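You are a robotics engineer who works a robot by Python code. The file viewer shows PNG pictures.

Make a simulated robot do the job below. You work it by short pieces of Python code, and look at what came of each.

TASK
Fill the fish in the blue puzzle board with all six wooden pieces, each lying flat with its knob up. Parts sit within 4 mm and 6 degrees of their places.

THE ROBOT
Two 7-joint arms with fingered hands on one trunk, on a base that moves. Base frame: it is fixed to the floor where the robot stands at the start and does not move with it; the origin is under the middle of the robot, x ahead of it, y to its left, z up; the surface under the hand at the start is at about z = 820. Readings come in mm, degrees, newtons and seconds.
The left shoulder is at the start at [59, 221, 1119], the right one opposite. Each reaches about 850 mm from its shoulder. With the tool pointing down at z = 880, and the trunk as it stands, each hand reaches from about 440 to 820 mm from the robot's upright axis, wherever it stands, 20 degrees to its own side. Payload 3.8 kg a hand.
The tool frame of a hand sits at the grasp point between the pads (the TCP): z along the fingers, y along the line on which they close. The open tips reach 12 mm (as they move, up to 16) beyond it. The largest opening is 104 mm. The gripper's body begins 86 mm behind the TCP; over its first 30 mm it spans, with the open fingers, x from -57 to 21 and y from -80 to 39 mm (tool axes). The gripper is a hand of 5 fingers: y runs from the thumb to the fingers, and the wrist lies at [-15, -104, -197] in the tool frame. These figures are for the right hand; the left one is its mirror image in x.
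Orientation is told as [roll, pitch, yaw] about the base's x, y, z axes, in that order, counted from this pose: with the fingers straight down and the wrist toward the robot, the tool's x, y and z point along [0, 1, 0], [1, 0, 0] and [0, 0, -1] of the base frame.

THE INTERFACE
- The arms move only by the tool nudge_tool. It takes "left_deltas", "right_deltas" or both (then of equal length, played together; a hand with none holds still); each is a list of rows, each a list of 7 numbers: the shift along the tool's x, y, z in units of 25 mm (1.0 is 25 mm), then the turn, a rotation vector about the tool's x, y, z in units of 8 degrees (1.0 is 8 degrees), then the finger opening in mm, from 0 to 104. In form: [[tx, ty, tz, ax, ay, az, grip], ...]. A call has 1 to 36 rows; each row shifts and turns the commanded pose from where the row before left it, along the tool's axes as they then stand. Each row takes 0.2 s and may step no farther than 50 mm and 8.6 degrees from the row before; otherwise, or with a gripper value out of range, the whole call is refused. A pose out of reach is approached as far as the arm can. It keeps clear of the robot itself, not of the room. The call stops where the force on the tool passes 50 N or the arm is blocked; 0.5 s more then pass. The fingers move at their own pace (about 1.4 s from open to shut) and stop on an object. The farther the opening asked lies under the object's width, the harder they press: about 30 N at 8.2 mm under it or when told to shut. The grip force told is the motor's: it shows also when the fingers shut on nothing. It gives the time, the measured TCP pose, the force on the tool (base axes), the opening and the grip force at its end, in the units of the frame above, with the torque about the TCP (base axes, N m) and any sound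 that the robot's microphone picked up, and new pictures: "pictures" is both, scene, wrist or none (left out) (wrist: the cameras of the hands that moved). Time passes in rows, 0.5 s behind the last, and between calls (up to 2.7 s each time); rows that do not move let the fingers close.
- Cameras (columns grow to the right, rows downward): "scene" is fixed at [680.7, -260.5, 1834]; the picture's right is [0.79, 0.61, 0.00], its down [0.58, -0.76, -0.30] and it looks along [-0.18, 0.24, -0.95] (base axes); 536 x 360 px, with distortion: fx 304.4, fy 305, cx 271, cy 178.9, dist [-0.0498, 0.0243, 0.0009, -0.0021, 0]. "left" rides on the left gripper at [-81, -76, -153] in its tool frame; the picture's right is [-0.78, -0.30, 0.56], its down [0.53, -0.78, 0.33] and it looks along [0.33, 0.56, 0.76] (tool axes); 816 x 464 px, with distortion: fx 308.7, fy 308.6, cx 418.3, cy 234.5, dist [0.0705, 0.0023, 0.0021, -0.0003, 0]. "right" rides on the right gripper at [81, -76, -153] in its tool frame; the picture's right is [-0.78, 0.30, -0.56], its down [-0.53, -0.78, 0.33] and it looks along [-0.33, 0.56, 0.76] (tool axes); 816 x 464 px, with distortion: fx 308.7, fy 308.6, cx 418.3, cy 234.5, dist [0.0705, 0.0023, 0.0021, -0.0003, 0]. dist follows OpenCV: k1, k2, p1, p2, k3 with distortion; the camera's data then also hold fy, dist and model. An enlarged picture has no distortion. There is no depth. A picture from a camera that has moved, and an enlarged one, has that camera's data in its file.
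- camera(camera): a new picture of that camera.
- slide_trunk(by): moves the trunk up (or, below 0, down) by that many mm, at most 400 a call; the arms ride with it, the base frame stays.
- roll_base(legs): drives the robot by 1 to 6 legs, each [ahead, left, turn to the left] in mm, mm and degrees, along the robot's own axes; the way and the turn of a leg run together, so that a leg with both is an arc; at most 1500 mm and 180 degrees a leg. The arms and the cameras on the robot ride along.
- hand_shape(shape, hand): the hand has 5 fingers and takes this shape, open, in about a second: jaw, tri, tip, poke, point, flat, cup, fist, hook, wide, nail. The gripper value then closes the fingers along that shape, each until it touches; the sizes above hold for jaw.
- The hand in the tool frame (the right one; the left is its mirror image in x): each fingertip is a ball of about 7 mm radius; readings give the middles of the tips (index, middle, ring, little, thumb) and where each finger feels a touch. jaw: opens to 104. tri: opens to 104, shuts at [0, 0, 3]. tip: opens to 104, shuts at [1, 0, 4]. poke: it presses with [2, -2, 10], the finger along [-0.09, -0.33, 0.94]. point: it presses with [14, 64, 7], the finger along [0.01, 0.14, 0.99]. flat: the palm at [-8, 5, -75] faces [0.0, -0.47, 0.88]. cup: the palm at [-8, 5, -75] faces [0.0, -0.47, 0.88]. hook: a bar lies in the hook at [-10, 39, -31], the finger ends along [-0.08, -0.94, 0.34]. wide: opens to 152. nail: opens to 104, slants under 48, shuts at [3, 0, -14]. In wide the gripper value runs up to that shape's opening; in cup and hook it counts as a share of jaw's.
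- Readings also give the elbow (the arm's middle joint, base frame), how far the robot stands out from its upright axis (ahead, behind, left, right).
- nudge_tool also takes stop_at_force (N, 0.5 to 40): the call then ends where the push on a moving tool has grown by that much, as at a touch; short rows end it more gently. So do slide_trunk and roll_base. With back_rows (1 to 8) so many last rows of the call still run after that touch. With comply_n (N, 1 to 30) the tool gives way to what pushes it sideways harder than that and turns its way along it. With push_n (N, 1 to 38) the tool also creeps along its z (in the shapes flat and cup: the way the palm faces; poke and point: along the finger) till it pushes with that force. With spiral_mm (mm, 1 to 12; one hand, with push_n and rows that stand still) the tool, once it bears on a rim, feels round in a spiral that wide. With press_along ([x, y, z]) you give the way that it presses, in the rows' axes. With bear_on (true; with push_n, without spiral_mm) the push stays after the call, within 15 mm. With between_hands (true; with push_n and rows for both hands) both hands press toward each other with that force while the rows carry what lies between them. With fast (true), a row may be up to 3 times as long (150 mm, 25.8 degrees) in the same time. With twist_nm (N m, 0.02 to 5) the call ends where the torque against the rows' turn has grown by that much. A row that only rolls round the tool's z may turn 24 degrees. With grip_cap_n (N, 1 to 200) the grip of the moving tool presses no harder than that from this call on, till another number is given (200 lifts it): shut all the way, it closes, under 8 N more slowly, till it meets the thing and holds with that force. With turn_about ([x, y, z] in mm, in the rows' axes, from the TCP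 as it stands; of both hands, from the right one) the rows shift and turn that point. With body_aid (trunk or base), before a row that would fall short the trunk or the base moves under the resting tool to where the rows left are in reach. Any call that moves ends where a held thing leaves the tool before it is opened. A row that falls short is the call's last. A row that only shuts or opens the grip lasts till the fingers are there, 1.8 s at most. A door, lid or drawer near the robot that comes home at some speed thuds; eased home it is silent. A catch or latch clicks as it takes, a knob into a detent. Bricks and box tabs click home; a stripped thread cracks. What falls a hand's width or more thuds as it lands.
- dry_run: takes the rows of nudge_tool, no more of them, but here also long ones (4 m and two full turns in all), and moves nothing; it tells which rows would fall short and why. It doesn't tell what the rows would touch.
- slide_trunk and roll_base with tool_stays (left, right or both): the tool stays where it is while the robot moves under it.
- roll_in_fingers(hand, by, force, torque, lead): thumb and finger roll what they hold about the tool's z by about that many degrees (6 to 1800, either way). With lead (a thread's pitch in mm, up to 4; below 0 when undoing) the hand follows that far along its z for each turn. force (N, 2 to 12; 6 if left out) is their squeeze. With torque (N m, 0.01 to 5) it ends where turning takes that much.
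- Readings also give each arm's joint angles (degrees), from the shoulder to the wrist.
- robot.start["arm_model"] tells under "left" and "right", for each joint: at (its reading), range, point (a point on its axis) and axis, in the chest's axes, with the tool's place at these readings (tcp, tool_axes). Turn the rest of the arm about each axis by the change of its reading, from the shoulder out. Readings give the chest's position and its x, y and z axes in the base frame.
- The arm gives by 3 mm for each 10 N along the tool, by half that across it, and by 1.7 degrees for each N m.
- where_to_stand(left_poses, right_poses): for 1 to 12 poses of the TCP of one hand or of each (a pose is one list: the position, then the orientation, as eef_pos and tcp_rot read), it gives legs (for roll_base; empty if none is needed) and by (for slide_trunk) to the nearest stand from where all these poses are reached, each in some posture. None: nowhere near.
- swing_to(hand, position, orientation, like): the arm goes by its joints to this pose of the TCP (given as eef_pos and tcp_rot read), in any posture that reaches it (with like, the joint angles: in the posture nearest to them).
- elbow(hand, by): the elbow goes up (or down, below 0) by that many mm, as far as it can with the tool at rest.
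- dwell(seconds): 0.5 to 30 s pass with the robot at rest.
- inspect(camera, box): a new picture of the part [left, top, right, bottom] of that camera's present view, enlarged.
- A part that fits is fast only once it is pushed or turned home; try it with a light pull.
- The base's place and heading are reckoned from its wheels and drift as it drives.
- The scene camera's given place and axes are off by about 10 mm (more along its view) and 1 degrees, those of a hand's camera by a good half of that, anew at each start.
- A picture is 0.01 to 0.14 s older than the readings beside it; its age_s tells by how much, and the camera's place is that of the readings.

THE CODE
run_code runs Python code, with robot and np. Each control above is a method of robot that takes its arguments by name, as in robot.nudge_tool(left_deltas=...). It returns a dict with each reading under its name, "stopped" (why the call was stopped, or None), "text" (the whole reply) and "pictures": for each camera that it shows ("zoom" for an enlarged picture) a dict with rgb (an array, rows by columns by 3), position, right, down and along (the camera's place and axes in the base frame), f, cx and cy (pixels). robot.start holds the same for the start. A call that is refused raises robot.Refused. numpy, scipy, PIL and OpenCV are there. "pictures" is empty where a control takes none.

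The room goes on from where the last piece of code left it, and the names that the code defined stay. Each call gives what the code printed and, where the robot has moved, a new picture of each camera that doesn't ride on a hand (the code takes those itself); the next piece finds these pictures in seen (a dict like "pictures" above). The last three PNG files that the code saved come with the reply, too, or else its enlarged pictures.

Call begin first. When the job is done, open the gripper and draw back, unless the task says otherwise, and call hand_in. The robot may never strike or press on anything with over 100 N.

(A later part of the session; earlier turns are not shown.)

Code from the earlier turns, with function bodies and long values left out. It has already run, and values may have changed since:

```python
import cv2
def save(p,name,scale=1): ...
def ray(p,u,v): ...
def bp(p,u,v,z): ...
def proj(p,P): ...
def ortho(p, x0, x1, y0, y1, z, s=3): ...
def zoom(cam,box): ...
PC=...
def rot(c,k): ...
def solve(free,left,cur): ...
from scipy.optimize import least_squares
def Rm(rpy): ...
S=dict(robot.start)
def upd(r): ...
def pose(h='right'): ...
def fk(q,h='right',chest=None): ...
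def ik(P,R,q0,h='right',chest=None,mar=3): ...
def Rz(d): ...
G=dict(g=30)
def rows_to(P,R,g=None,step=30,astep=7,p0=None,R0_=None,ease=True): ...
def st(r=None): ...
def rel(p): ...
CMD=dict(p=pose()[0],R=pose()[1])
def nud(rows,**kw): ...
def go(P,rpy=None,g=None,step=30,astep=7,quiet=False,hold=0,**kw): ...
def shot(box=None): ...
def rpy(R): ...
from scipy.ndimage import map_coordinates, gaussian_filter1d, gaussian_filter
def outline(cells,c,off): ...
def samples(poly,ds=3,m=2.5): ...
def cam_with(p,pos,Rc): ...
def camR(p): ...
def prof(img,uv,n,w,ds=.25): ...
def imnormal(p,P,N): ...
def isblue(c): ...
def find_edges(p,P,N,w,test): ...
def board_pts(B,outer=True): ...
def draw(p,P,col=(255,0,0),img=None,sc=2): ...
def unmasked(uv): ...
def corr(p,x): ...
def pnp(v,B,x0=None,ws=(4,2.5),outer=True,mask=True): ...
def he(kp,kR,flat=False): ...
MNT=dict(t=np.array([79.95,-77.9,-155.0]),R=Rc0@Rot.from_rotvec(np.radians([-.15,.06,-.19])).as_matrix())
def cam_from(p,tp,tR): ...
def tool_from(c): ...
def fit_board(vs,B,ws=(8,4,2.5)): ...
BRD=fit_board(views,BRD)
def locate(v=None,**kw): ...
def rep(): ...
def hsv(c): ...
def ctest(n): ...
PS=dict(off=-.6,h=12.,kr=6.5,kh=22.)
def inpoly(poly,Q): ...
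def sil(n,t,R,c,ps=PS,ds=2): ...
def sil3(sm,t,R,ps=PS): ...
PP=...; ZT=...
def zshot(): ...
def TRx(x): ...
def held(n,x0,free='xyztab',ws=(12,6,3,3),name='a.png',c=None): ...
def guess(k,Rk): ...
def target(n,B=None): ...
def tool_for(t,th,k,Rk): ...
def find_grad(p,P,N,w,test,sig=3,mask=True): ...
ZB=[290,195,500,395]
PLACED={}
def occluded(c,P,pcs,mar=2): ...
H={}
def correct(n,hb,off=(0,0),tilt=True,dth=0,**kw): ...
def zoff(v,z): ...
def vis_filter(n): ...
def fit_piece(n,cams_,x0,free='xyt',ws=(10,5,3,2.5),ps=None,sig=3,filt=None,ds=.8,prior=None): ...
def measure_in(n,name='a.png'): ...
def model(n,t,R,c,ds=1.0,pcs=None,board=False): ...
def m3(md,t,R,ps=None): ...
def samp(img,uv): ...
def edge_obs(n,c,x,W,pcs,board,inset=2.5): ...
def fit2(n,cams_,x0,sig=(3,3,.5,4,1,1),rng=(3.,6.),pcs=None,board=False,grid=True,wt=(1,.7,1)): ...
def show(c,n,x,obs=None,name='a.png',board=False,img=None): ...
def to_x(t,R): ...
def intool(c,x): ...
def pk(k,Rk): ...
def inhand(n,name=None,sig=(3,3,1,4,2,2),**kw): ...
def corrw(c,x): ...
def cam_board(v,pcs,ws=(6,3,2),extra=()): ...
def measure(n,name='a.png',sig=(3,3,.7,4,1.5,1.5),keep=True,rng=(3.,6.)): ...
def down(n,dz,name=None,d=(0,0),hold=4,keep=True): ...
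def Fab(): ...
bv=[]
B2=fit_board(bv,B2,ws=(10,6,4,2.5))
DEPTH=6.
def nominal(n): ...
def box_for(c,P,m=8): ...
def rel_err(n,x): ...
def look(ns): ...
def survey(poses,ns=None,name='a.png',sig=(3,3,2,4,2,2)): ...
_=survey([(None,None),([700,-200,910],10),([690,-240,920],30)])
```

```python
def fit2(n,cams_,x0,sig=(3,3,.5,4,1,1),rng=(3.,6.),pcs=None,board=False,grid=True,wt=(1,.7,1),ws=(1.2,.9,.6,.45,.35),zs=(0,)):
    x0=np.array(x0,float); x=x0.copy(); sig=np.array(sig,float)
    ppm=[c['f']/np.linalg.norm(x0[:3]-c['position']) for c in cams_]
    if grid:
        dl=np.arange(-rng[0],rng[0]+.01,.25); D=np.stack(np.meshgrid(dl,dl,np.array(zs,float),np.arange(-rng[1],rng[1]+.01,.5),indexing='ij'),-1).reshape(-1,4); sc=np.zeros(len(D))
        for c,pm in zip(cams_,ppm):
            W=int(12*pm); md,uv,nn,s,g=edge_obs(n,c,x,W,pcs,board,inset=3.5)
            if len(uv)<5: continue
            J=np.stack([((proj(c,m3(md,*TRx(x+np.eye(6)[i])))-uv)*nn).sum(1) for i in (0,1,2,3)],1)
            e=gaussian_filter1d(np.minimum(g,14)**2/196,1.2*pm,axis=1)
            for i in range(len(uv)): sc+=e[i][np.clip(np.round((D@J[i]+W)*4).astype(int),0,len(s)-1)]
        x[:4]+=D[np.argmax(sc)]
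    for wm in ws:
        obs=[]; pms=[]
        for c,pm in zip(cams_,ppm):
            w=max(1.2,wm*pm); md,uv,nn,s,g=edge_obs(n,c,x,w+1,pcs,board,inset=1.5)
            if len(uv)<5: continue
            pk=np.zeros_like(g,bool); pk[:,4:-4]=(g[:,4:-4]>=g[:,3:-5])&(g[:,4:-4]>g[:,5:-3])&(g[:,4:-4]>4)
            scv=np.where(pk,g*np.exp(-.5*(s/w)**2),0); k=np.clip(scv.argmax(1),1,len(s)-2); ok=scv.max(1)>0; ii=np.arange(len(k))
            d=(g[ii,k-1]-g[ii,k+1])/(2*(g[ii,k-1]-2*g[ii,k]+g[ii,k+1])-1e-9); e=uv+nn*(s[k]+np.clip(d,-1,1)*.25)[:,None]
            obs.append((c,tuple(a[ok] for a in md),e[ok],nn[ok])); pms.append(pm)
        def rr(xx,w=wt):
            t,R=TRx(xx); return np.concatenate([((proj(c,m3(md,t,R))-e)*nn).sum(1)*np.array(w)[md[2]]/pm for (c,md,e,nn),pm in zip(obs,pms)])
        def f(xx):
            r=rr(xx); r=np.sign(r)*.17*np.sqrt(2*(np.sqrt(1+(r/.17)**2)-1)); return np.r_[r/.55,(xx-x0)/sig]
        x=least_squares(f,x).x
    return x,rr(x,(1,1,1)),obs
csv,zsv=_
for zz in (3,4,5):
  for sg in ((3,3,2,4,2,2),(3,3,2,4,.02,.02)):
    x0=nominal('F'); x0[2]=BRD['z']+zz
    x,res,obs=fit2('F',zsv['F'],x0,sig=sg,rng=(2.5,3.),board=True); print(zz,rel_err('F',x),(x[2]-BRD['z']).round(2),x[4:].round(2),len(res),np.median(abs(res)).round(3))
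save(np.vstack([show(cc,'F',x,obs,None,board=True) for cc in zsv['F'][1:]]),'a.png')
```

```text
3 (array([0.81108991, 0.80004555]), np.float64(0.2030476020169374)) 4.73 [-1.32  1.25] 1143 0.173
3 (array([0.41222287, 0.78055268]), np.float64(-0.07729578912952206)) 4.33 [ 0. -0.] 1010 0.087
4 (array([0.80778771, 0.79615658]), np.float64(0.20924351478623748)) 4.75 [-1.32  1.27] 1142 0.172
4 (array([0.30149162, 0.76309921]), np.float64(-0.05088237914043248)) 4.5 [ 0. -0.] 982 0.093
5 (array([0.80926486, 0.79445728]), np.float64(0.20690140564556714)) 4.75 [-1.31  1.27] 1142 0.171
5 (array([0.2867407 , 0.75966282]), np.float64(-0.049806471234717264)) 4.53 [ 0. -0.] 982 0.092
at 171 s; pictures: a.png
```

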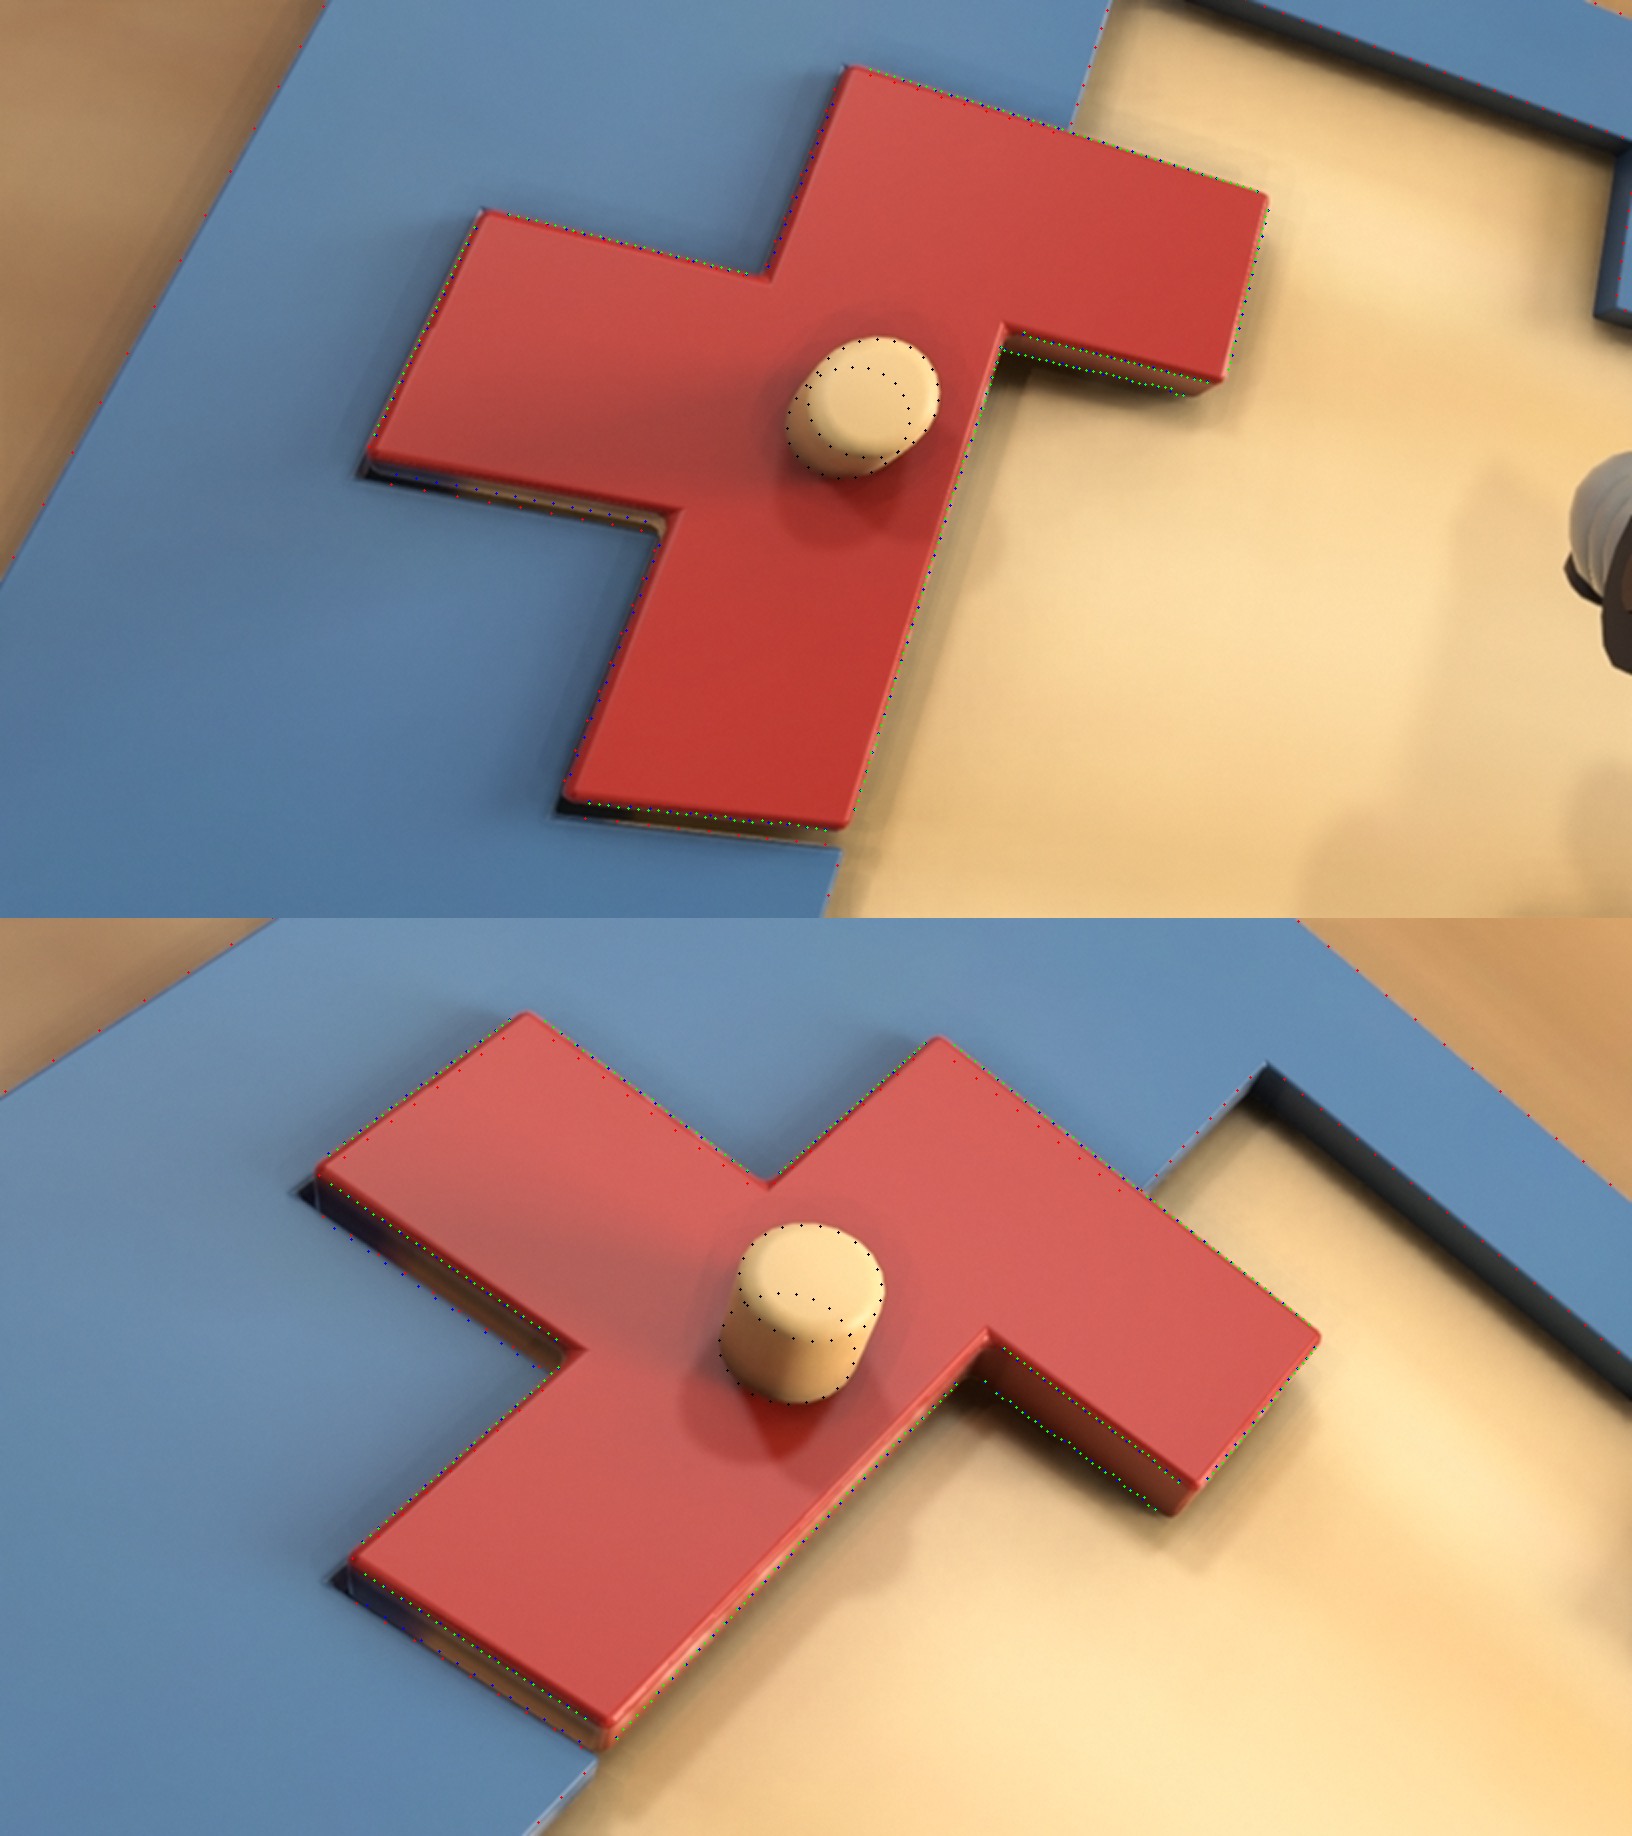

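```python
PLACED['F']=x
def bpt(a,b,z=0): return np.array([BRD['x'],BRD['y'],BRD['z']])+Rz(BRD['th'])@np.array([a,b,z])
def ortho_b(c,a0,a1,b0,b1,z,s=20):
    A,B=np.meshgrid(np.arange(a0,a1,1/s),np.arange(b1,b0,-1/s))
    P=np.stack([A.ravel(),B.ravel(),np.full(A.size,z)],1)@Rz(BRD['th']).T+bpt(0,0)
    uv=proj(c,P).astype(np.float32); return cv2.remap(c['rgb'],uv[:,0].reshape(A.shape),uv[:,1].reshape(A.shape),cv2.INTER_CUBIC)
ims=[]
for a in (-14,14):
    R=Rm([0,0,25]); P=bpt(a,14)-R@MNT['t']; P[2]=885
    go(P,25,hold=3,quiet=True); v=shot(); c,xc,_,_=cam_board(v,PLACED); print(Rz(BRD['th']).T@(c['position']-bpt(0,0)))
    z=shot(box_for(c,np.array([bpt(a-8,-8),bpt(a+8,-8),bpt(a+8,18),bpt(a-8,18)]))); cz=cam_with(z,c['position'],camR(c))
    im=ortho_b(cz,a-10,a+10,-6,20,0,30).copy()
    for t in range(-9,10): cv2.line(im,((t+10)*30,im.shape[0]-25-(t==0)*25),((t+10)*30,im.shape[0]),(255,255,255),1)
    for t in range(-5,20): cv2.line(im,(0,(20-t)*30),(25+(t==14)*25,(20-t)*30),(255,255,255),1)
    ims.append(im)
save(np.hstack(ims),'a.png',1.3)
```

```text
[-14.19755061  13.81341347 196.49861937]
[ 13.29469915  14.66631505 196.902376  ]
at 174 s; pictures: scene, a.png
```

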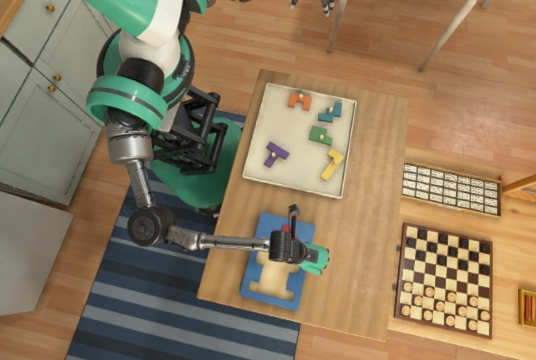

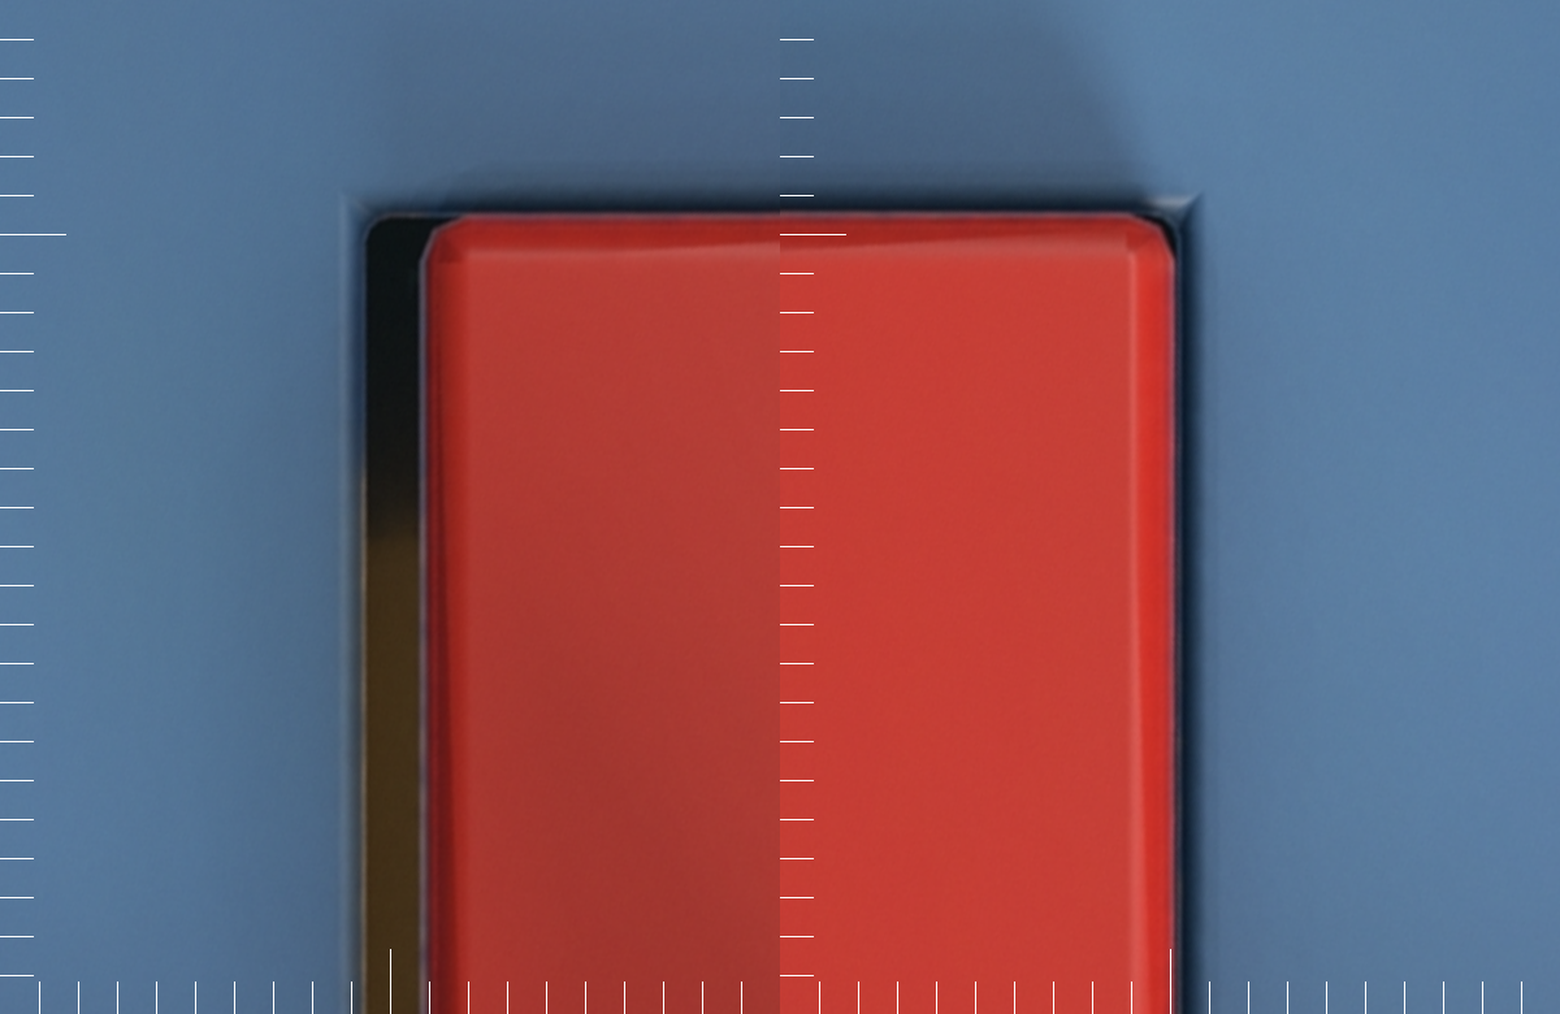

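```python
def resync():
    CMD['R']=pose()[1]; CMD['p']=pose()[0]
def path_ok(wps):
    rows=[]; p,R=CMD['p'],CMD['R']
    for P,y in wps:
        R2=Rm([0,0,y]) if np.isscalar(y) else y; P=np.array(P,float)
        rows+=rows_to(P,R2,step=100,astep=20,p0=p,R0_=R,ease=False); p,R=P,R2
    return robot.dry_run(right_deltas=rows)['text'].split('\n')[0]
def pre_grasp(n,yaw,k0=(1.,-.5),kz=13.5,g=28):
    x,y,th=PP[n]; R=Rm([0,0,yaw]); P=np.array([x,y,ZT])-R@np.array([*k0,kz])
    go([P[0],P[1],P[2]+30],yaw,g=g,hold=3,step=15,quiet=True)
    xg=np.array([x,y,ZT,th,0,0])
    for hgt in (8,0,0,0):
        z=shot(ZB); c=cam_from(z,z['tp'],z['tR'])
        xg,res,obs=fit2(n,[c],xg,sig=(3,3,1.,4,.2,.2),rng=(4,3.),zs=(-1,0,1)); k,Rk=intool(c,xg)
        print(n,xg.round(1),pk(k,Rk),len(res),np.median(abs(res)).round(2))
        d=k-np.array([*k0,kz+hgt])
        if hgt==0 and abs(d[0])<.45 and abs(d[1])<.8 and abs(d[2])<.9: break
        go(CMD['p']+c['tR']@d,step=5,hold=3,quiet=True)
    else:
        z=shot(ZB); c=cam_from(z,z['tp'],z['tR']); xg,res,obs=fit2(n,[c],xg,sig=(3,3,1.,4,.2,.2),rng=(4,3.),zs=(-1,0,1)); k,Rk=intool(c,xg); print(n,xg.round(1),pk(k,Rk))
    H.update(k=k,Rk=Rk); show(c,n,xg,obs); st(); print(S['right_fingertips'])
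print(path_ok([([660,-100,930],30),([512,337,930],45),([512,337,855],45)]))
resync()
go([660,-100,930],30,quiet=True); go([512,337,920],45)
pre_grasp('W',45)
```

```text
every row is in reach
t 179.2 pos [513.1, 336.1, 918.4] rot [0.1, 0.0, 45.1] F [-0.6, 0.1, 0.6] w 29.1 gf 0.0 stop None
W [514.  337.5 840.5  28.5  -0.2   0.2] k [ 1.52  0.3  44.01] tilt [-0.11  0.23] yaw -16.58 417 0.13
W [514.8 337.1 840.4  28.4  -0.2   0.3] k [ 0.38 -0.59 21.93] tilt [-0.02  0.37] yaw -16.68 371 0.14
W [515.1 337.1 840.6  28.3  -0.3   0.3] k [ 1.72 -0.99 12.85] tilt [0.   0.42] yaw -16.67 352 0.15
W [514.3 336.5 839.4  28.3  -0.4   0.4] k [ 0.28  0.38 14.21] tilt [-0.01  0.63] yaw -16.81 354 0.15
W [513.8 337.7 840.   28.4  -0.4   0.4] k [ 0.94 -1.07 13.06] tilt [-0.08  0.47] yaw -16.65
t 185.9 pos [515.2, 337.8, 853.1] rot [-0.1, 0.1, 45.0] F [1.0, -0.1, 0.8] w 28.3 gf 0.1 stop None
[[0.2, 21.8, 3.9], [-9.5, -4.4, -47.3], [-24.3, -6.2, -54.3], [-35.4, -7.7, -62.9], [-0.6, -22.0, 2.6]]
at 186 s; pictures: scene, a.png
```

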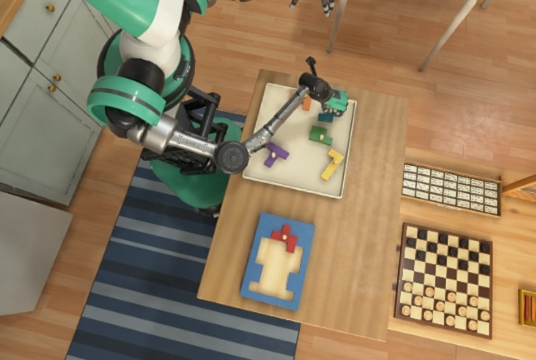

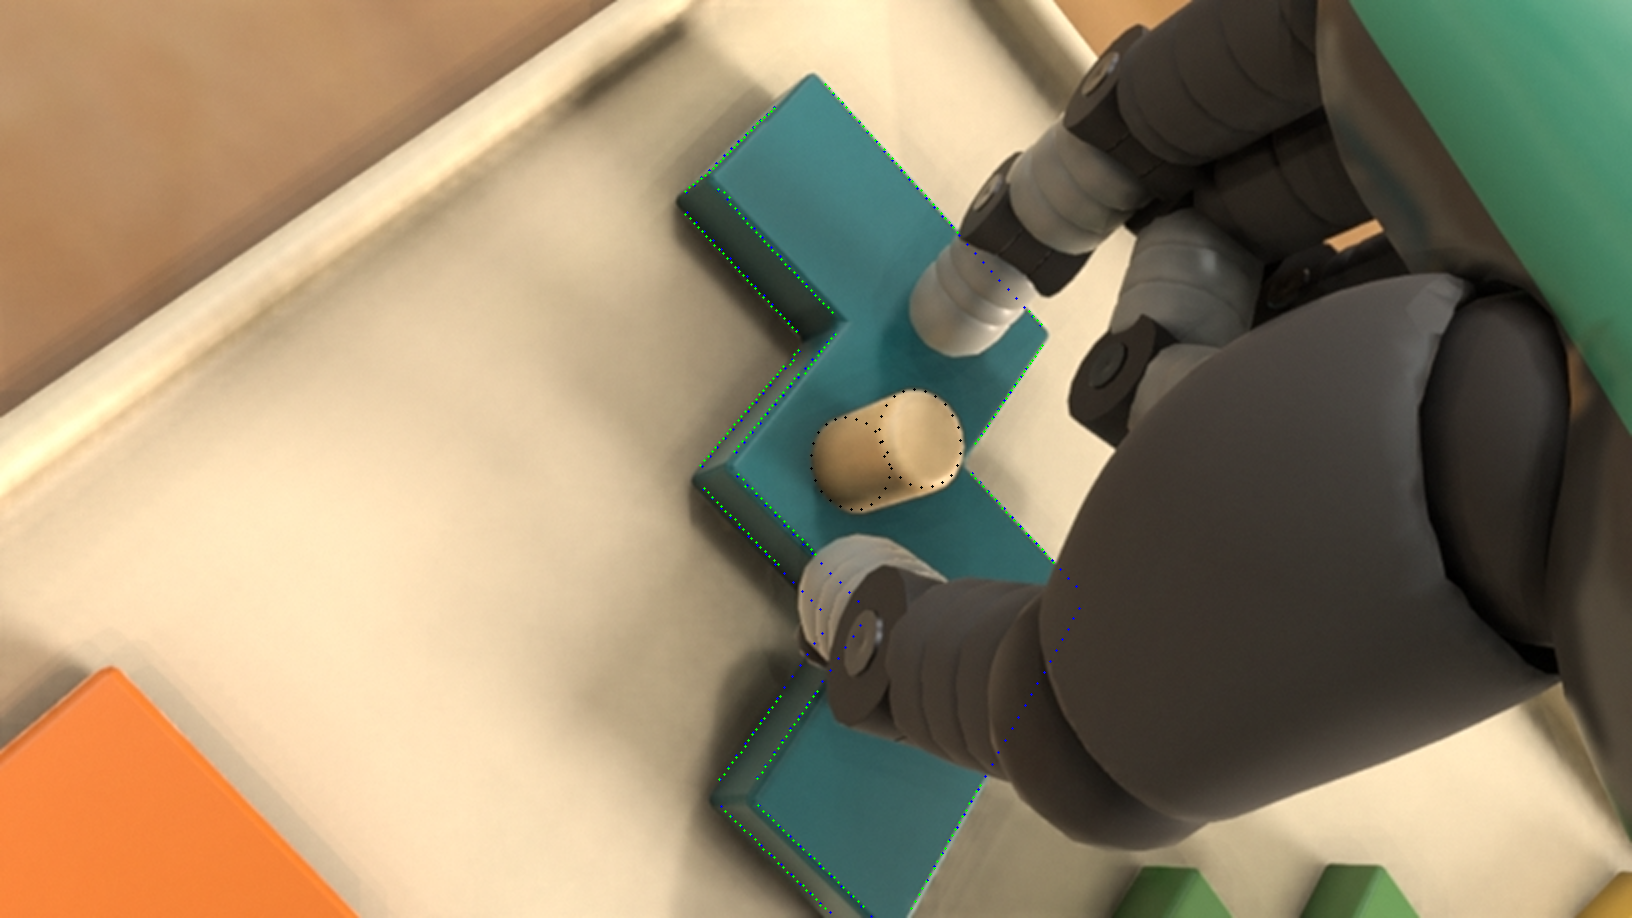

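```python
def inhand(n,name=None,sig=(3,3,1,4,2,2),**kw):
    c=zshot(); x,res,obs=fit2(n,[c],to_x(c['tp']+c['tR']@H['k'],c['tR']@H['Rk']),sig=sig,**kw); H['k'],H['Rk']=intool(c,x)
    print(pk(H['k'],H['Rk']),len(res),np.median(abs(res)).round(2),'gf',S['right_grip_force'],'w',S['right_grip_width'],'tips',S['right_fingertips'][0],S['right_fingertips'][4],S.get('right_touch'))
    if name: show(c,n,x,obs,name)
    return x
def close(cap=9):
    rows=[[0,0,0,0,0,0,g] for g in (23,19,16,13,10,7,4,0,0,0,0,0)]; G['g']=0
    return nud(rows,grip_cap_n=cap)
ZB=[280,195,510,400]
close(); inhand('W','a.png')
r=go(CMD['p']+[0,0,20],step=5,hold=3); inhand('W','b.png')
```

```text
k [ 1.52 -0.17 12.56] tilt [-0.74  1.39] yaw -16.98 348 0.13 gf 9.0 w 15.9 tips [1.3, 11.8, 2.7] [0.1, -11.5, 2.6] [[1.5, 5.5, 2.3], None, None, None, [1.0, -6.7, 1.5]]
t 191.2 pos [516.6, 338.1, 872.3] rot [0.1, 0.0, 45.0] F [-0.2, -0.3, -0.9] w 15.9 gf 8.8 stop None
k [ 2.22 -1.51 12.16] tilt [-0.77  1.42] yaw -16.84 376 0.1 gf 8.8 w 15.9 tips [1.3, 11.8, 2.7] [0.1, -11.5, 2.6] [[2.0, 6.5, 3.5], None, None, None, [1.1, -7.2, 2.4]]
at 191 s; pictures: scene, a.png, b.png
```

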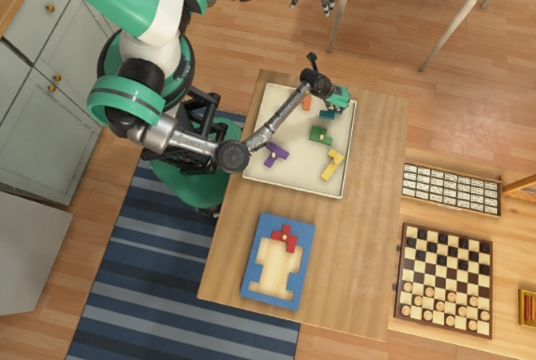

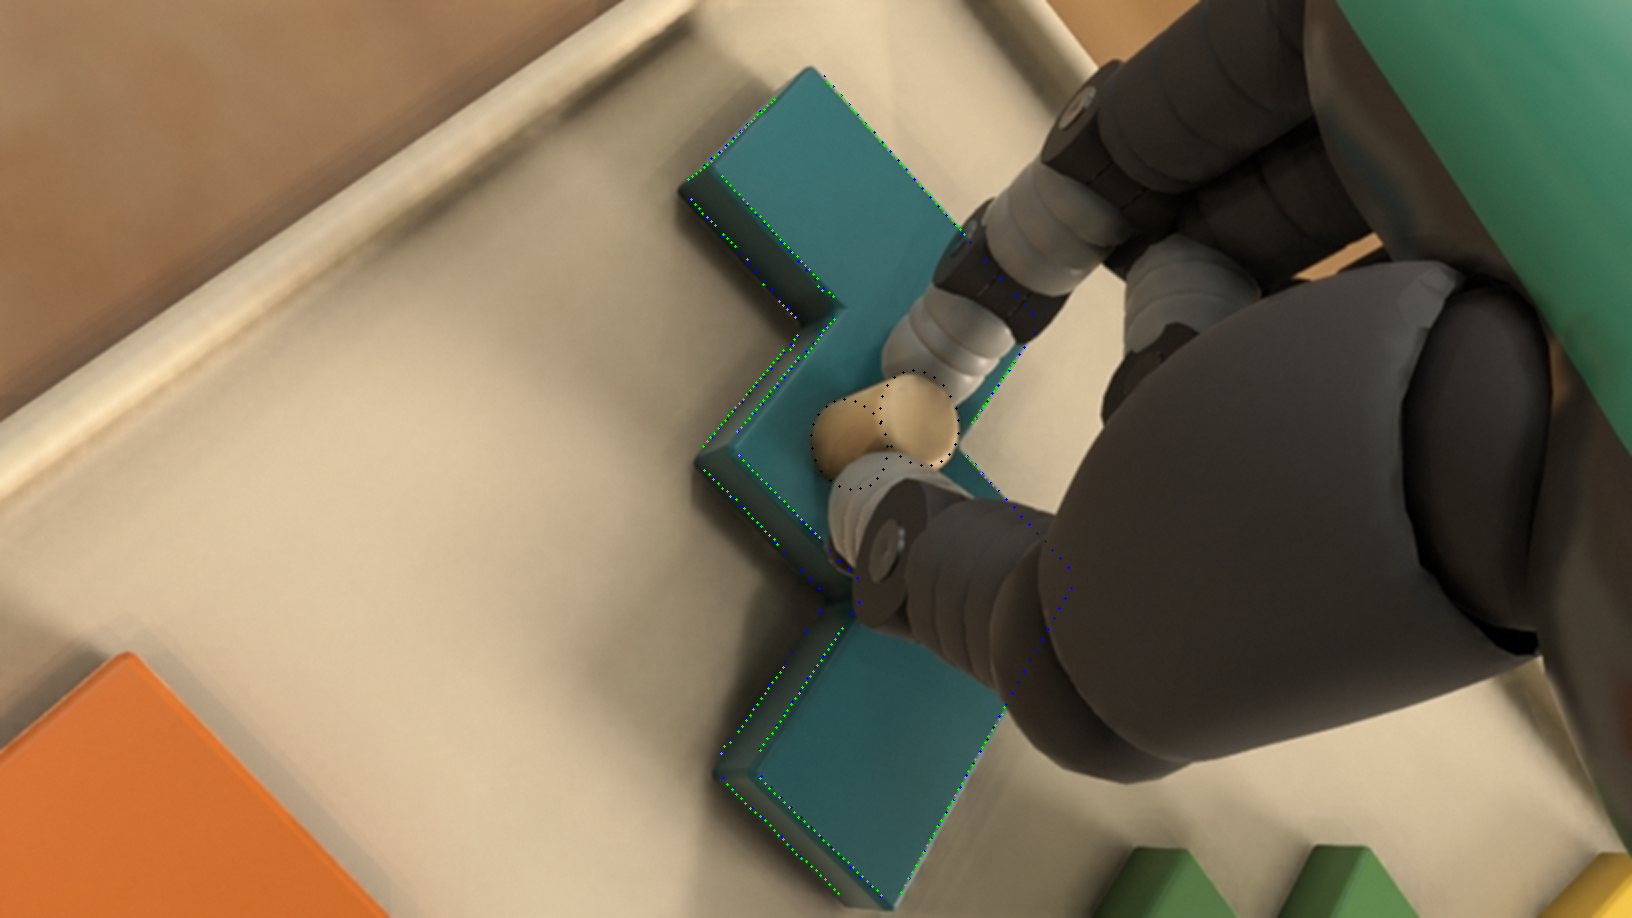

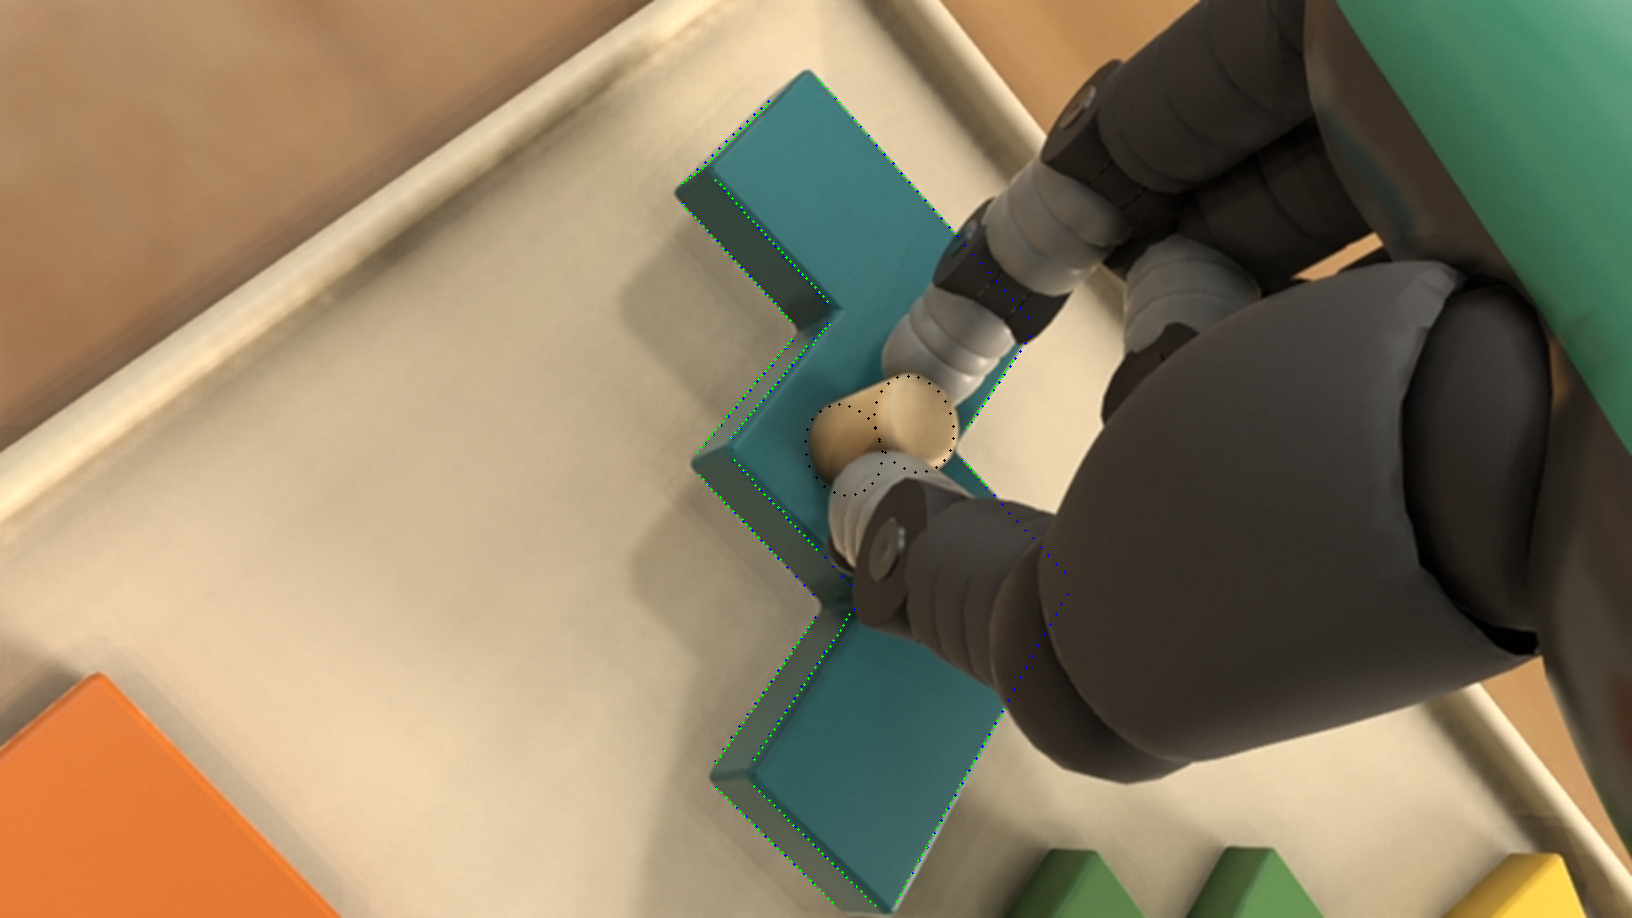

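```python
go(CMD['p']+[0,0,25],step=10,quiet=True)
cal=[]
def tray_zoom(n):
    x,y,th=PP[n]; poly=outline(PC[n],28,3); P=np.c_[poly,np.zeros(len(poly))]@Rz(th).T+[x,y,ZT]
    v=shot(); c=cam_from(v,v['tp'],v['tR']); z=shot(box_for(c,P,12)); return cam_with(z,c['position'],camR(c))
for P,y in [([560,300,900],45),([590,250,895],45),([600,190,895],30),([560,150,895],25)]:
    go(P,y,hold=3,quiet=True); cal.append(tray_zoom('P'))
inhand('W')
save(np.vstack([np.hstack([c['rgb'] for c in cal[:2]]),np.hstack([c['rgb'] for c in cal[2:]])]),'a.png')
```

```text
k [ 2.55 -1.64 12.  ] tilt [-1.39  1.39] yaw -16.50 369 0.06 gf 8.6 w 15.7 tips [1.3, 11.8, 2.7] [0.3, -12.3, 2.2] [[1.4, 5.9, 3.5], None, None, None, [1.3, -6.9, 1.8]]
at 198 s; pictures: scene, a.png
```

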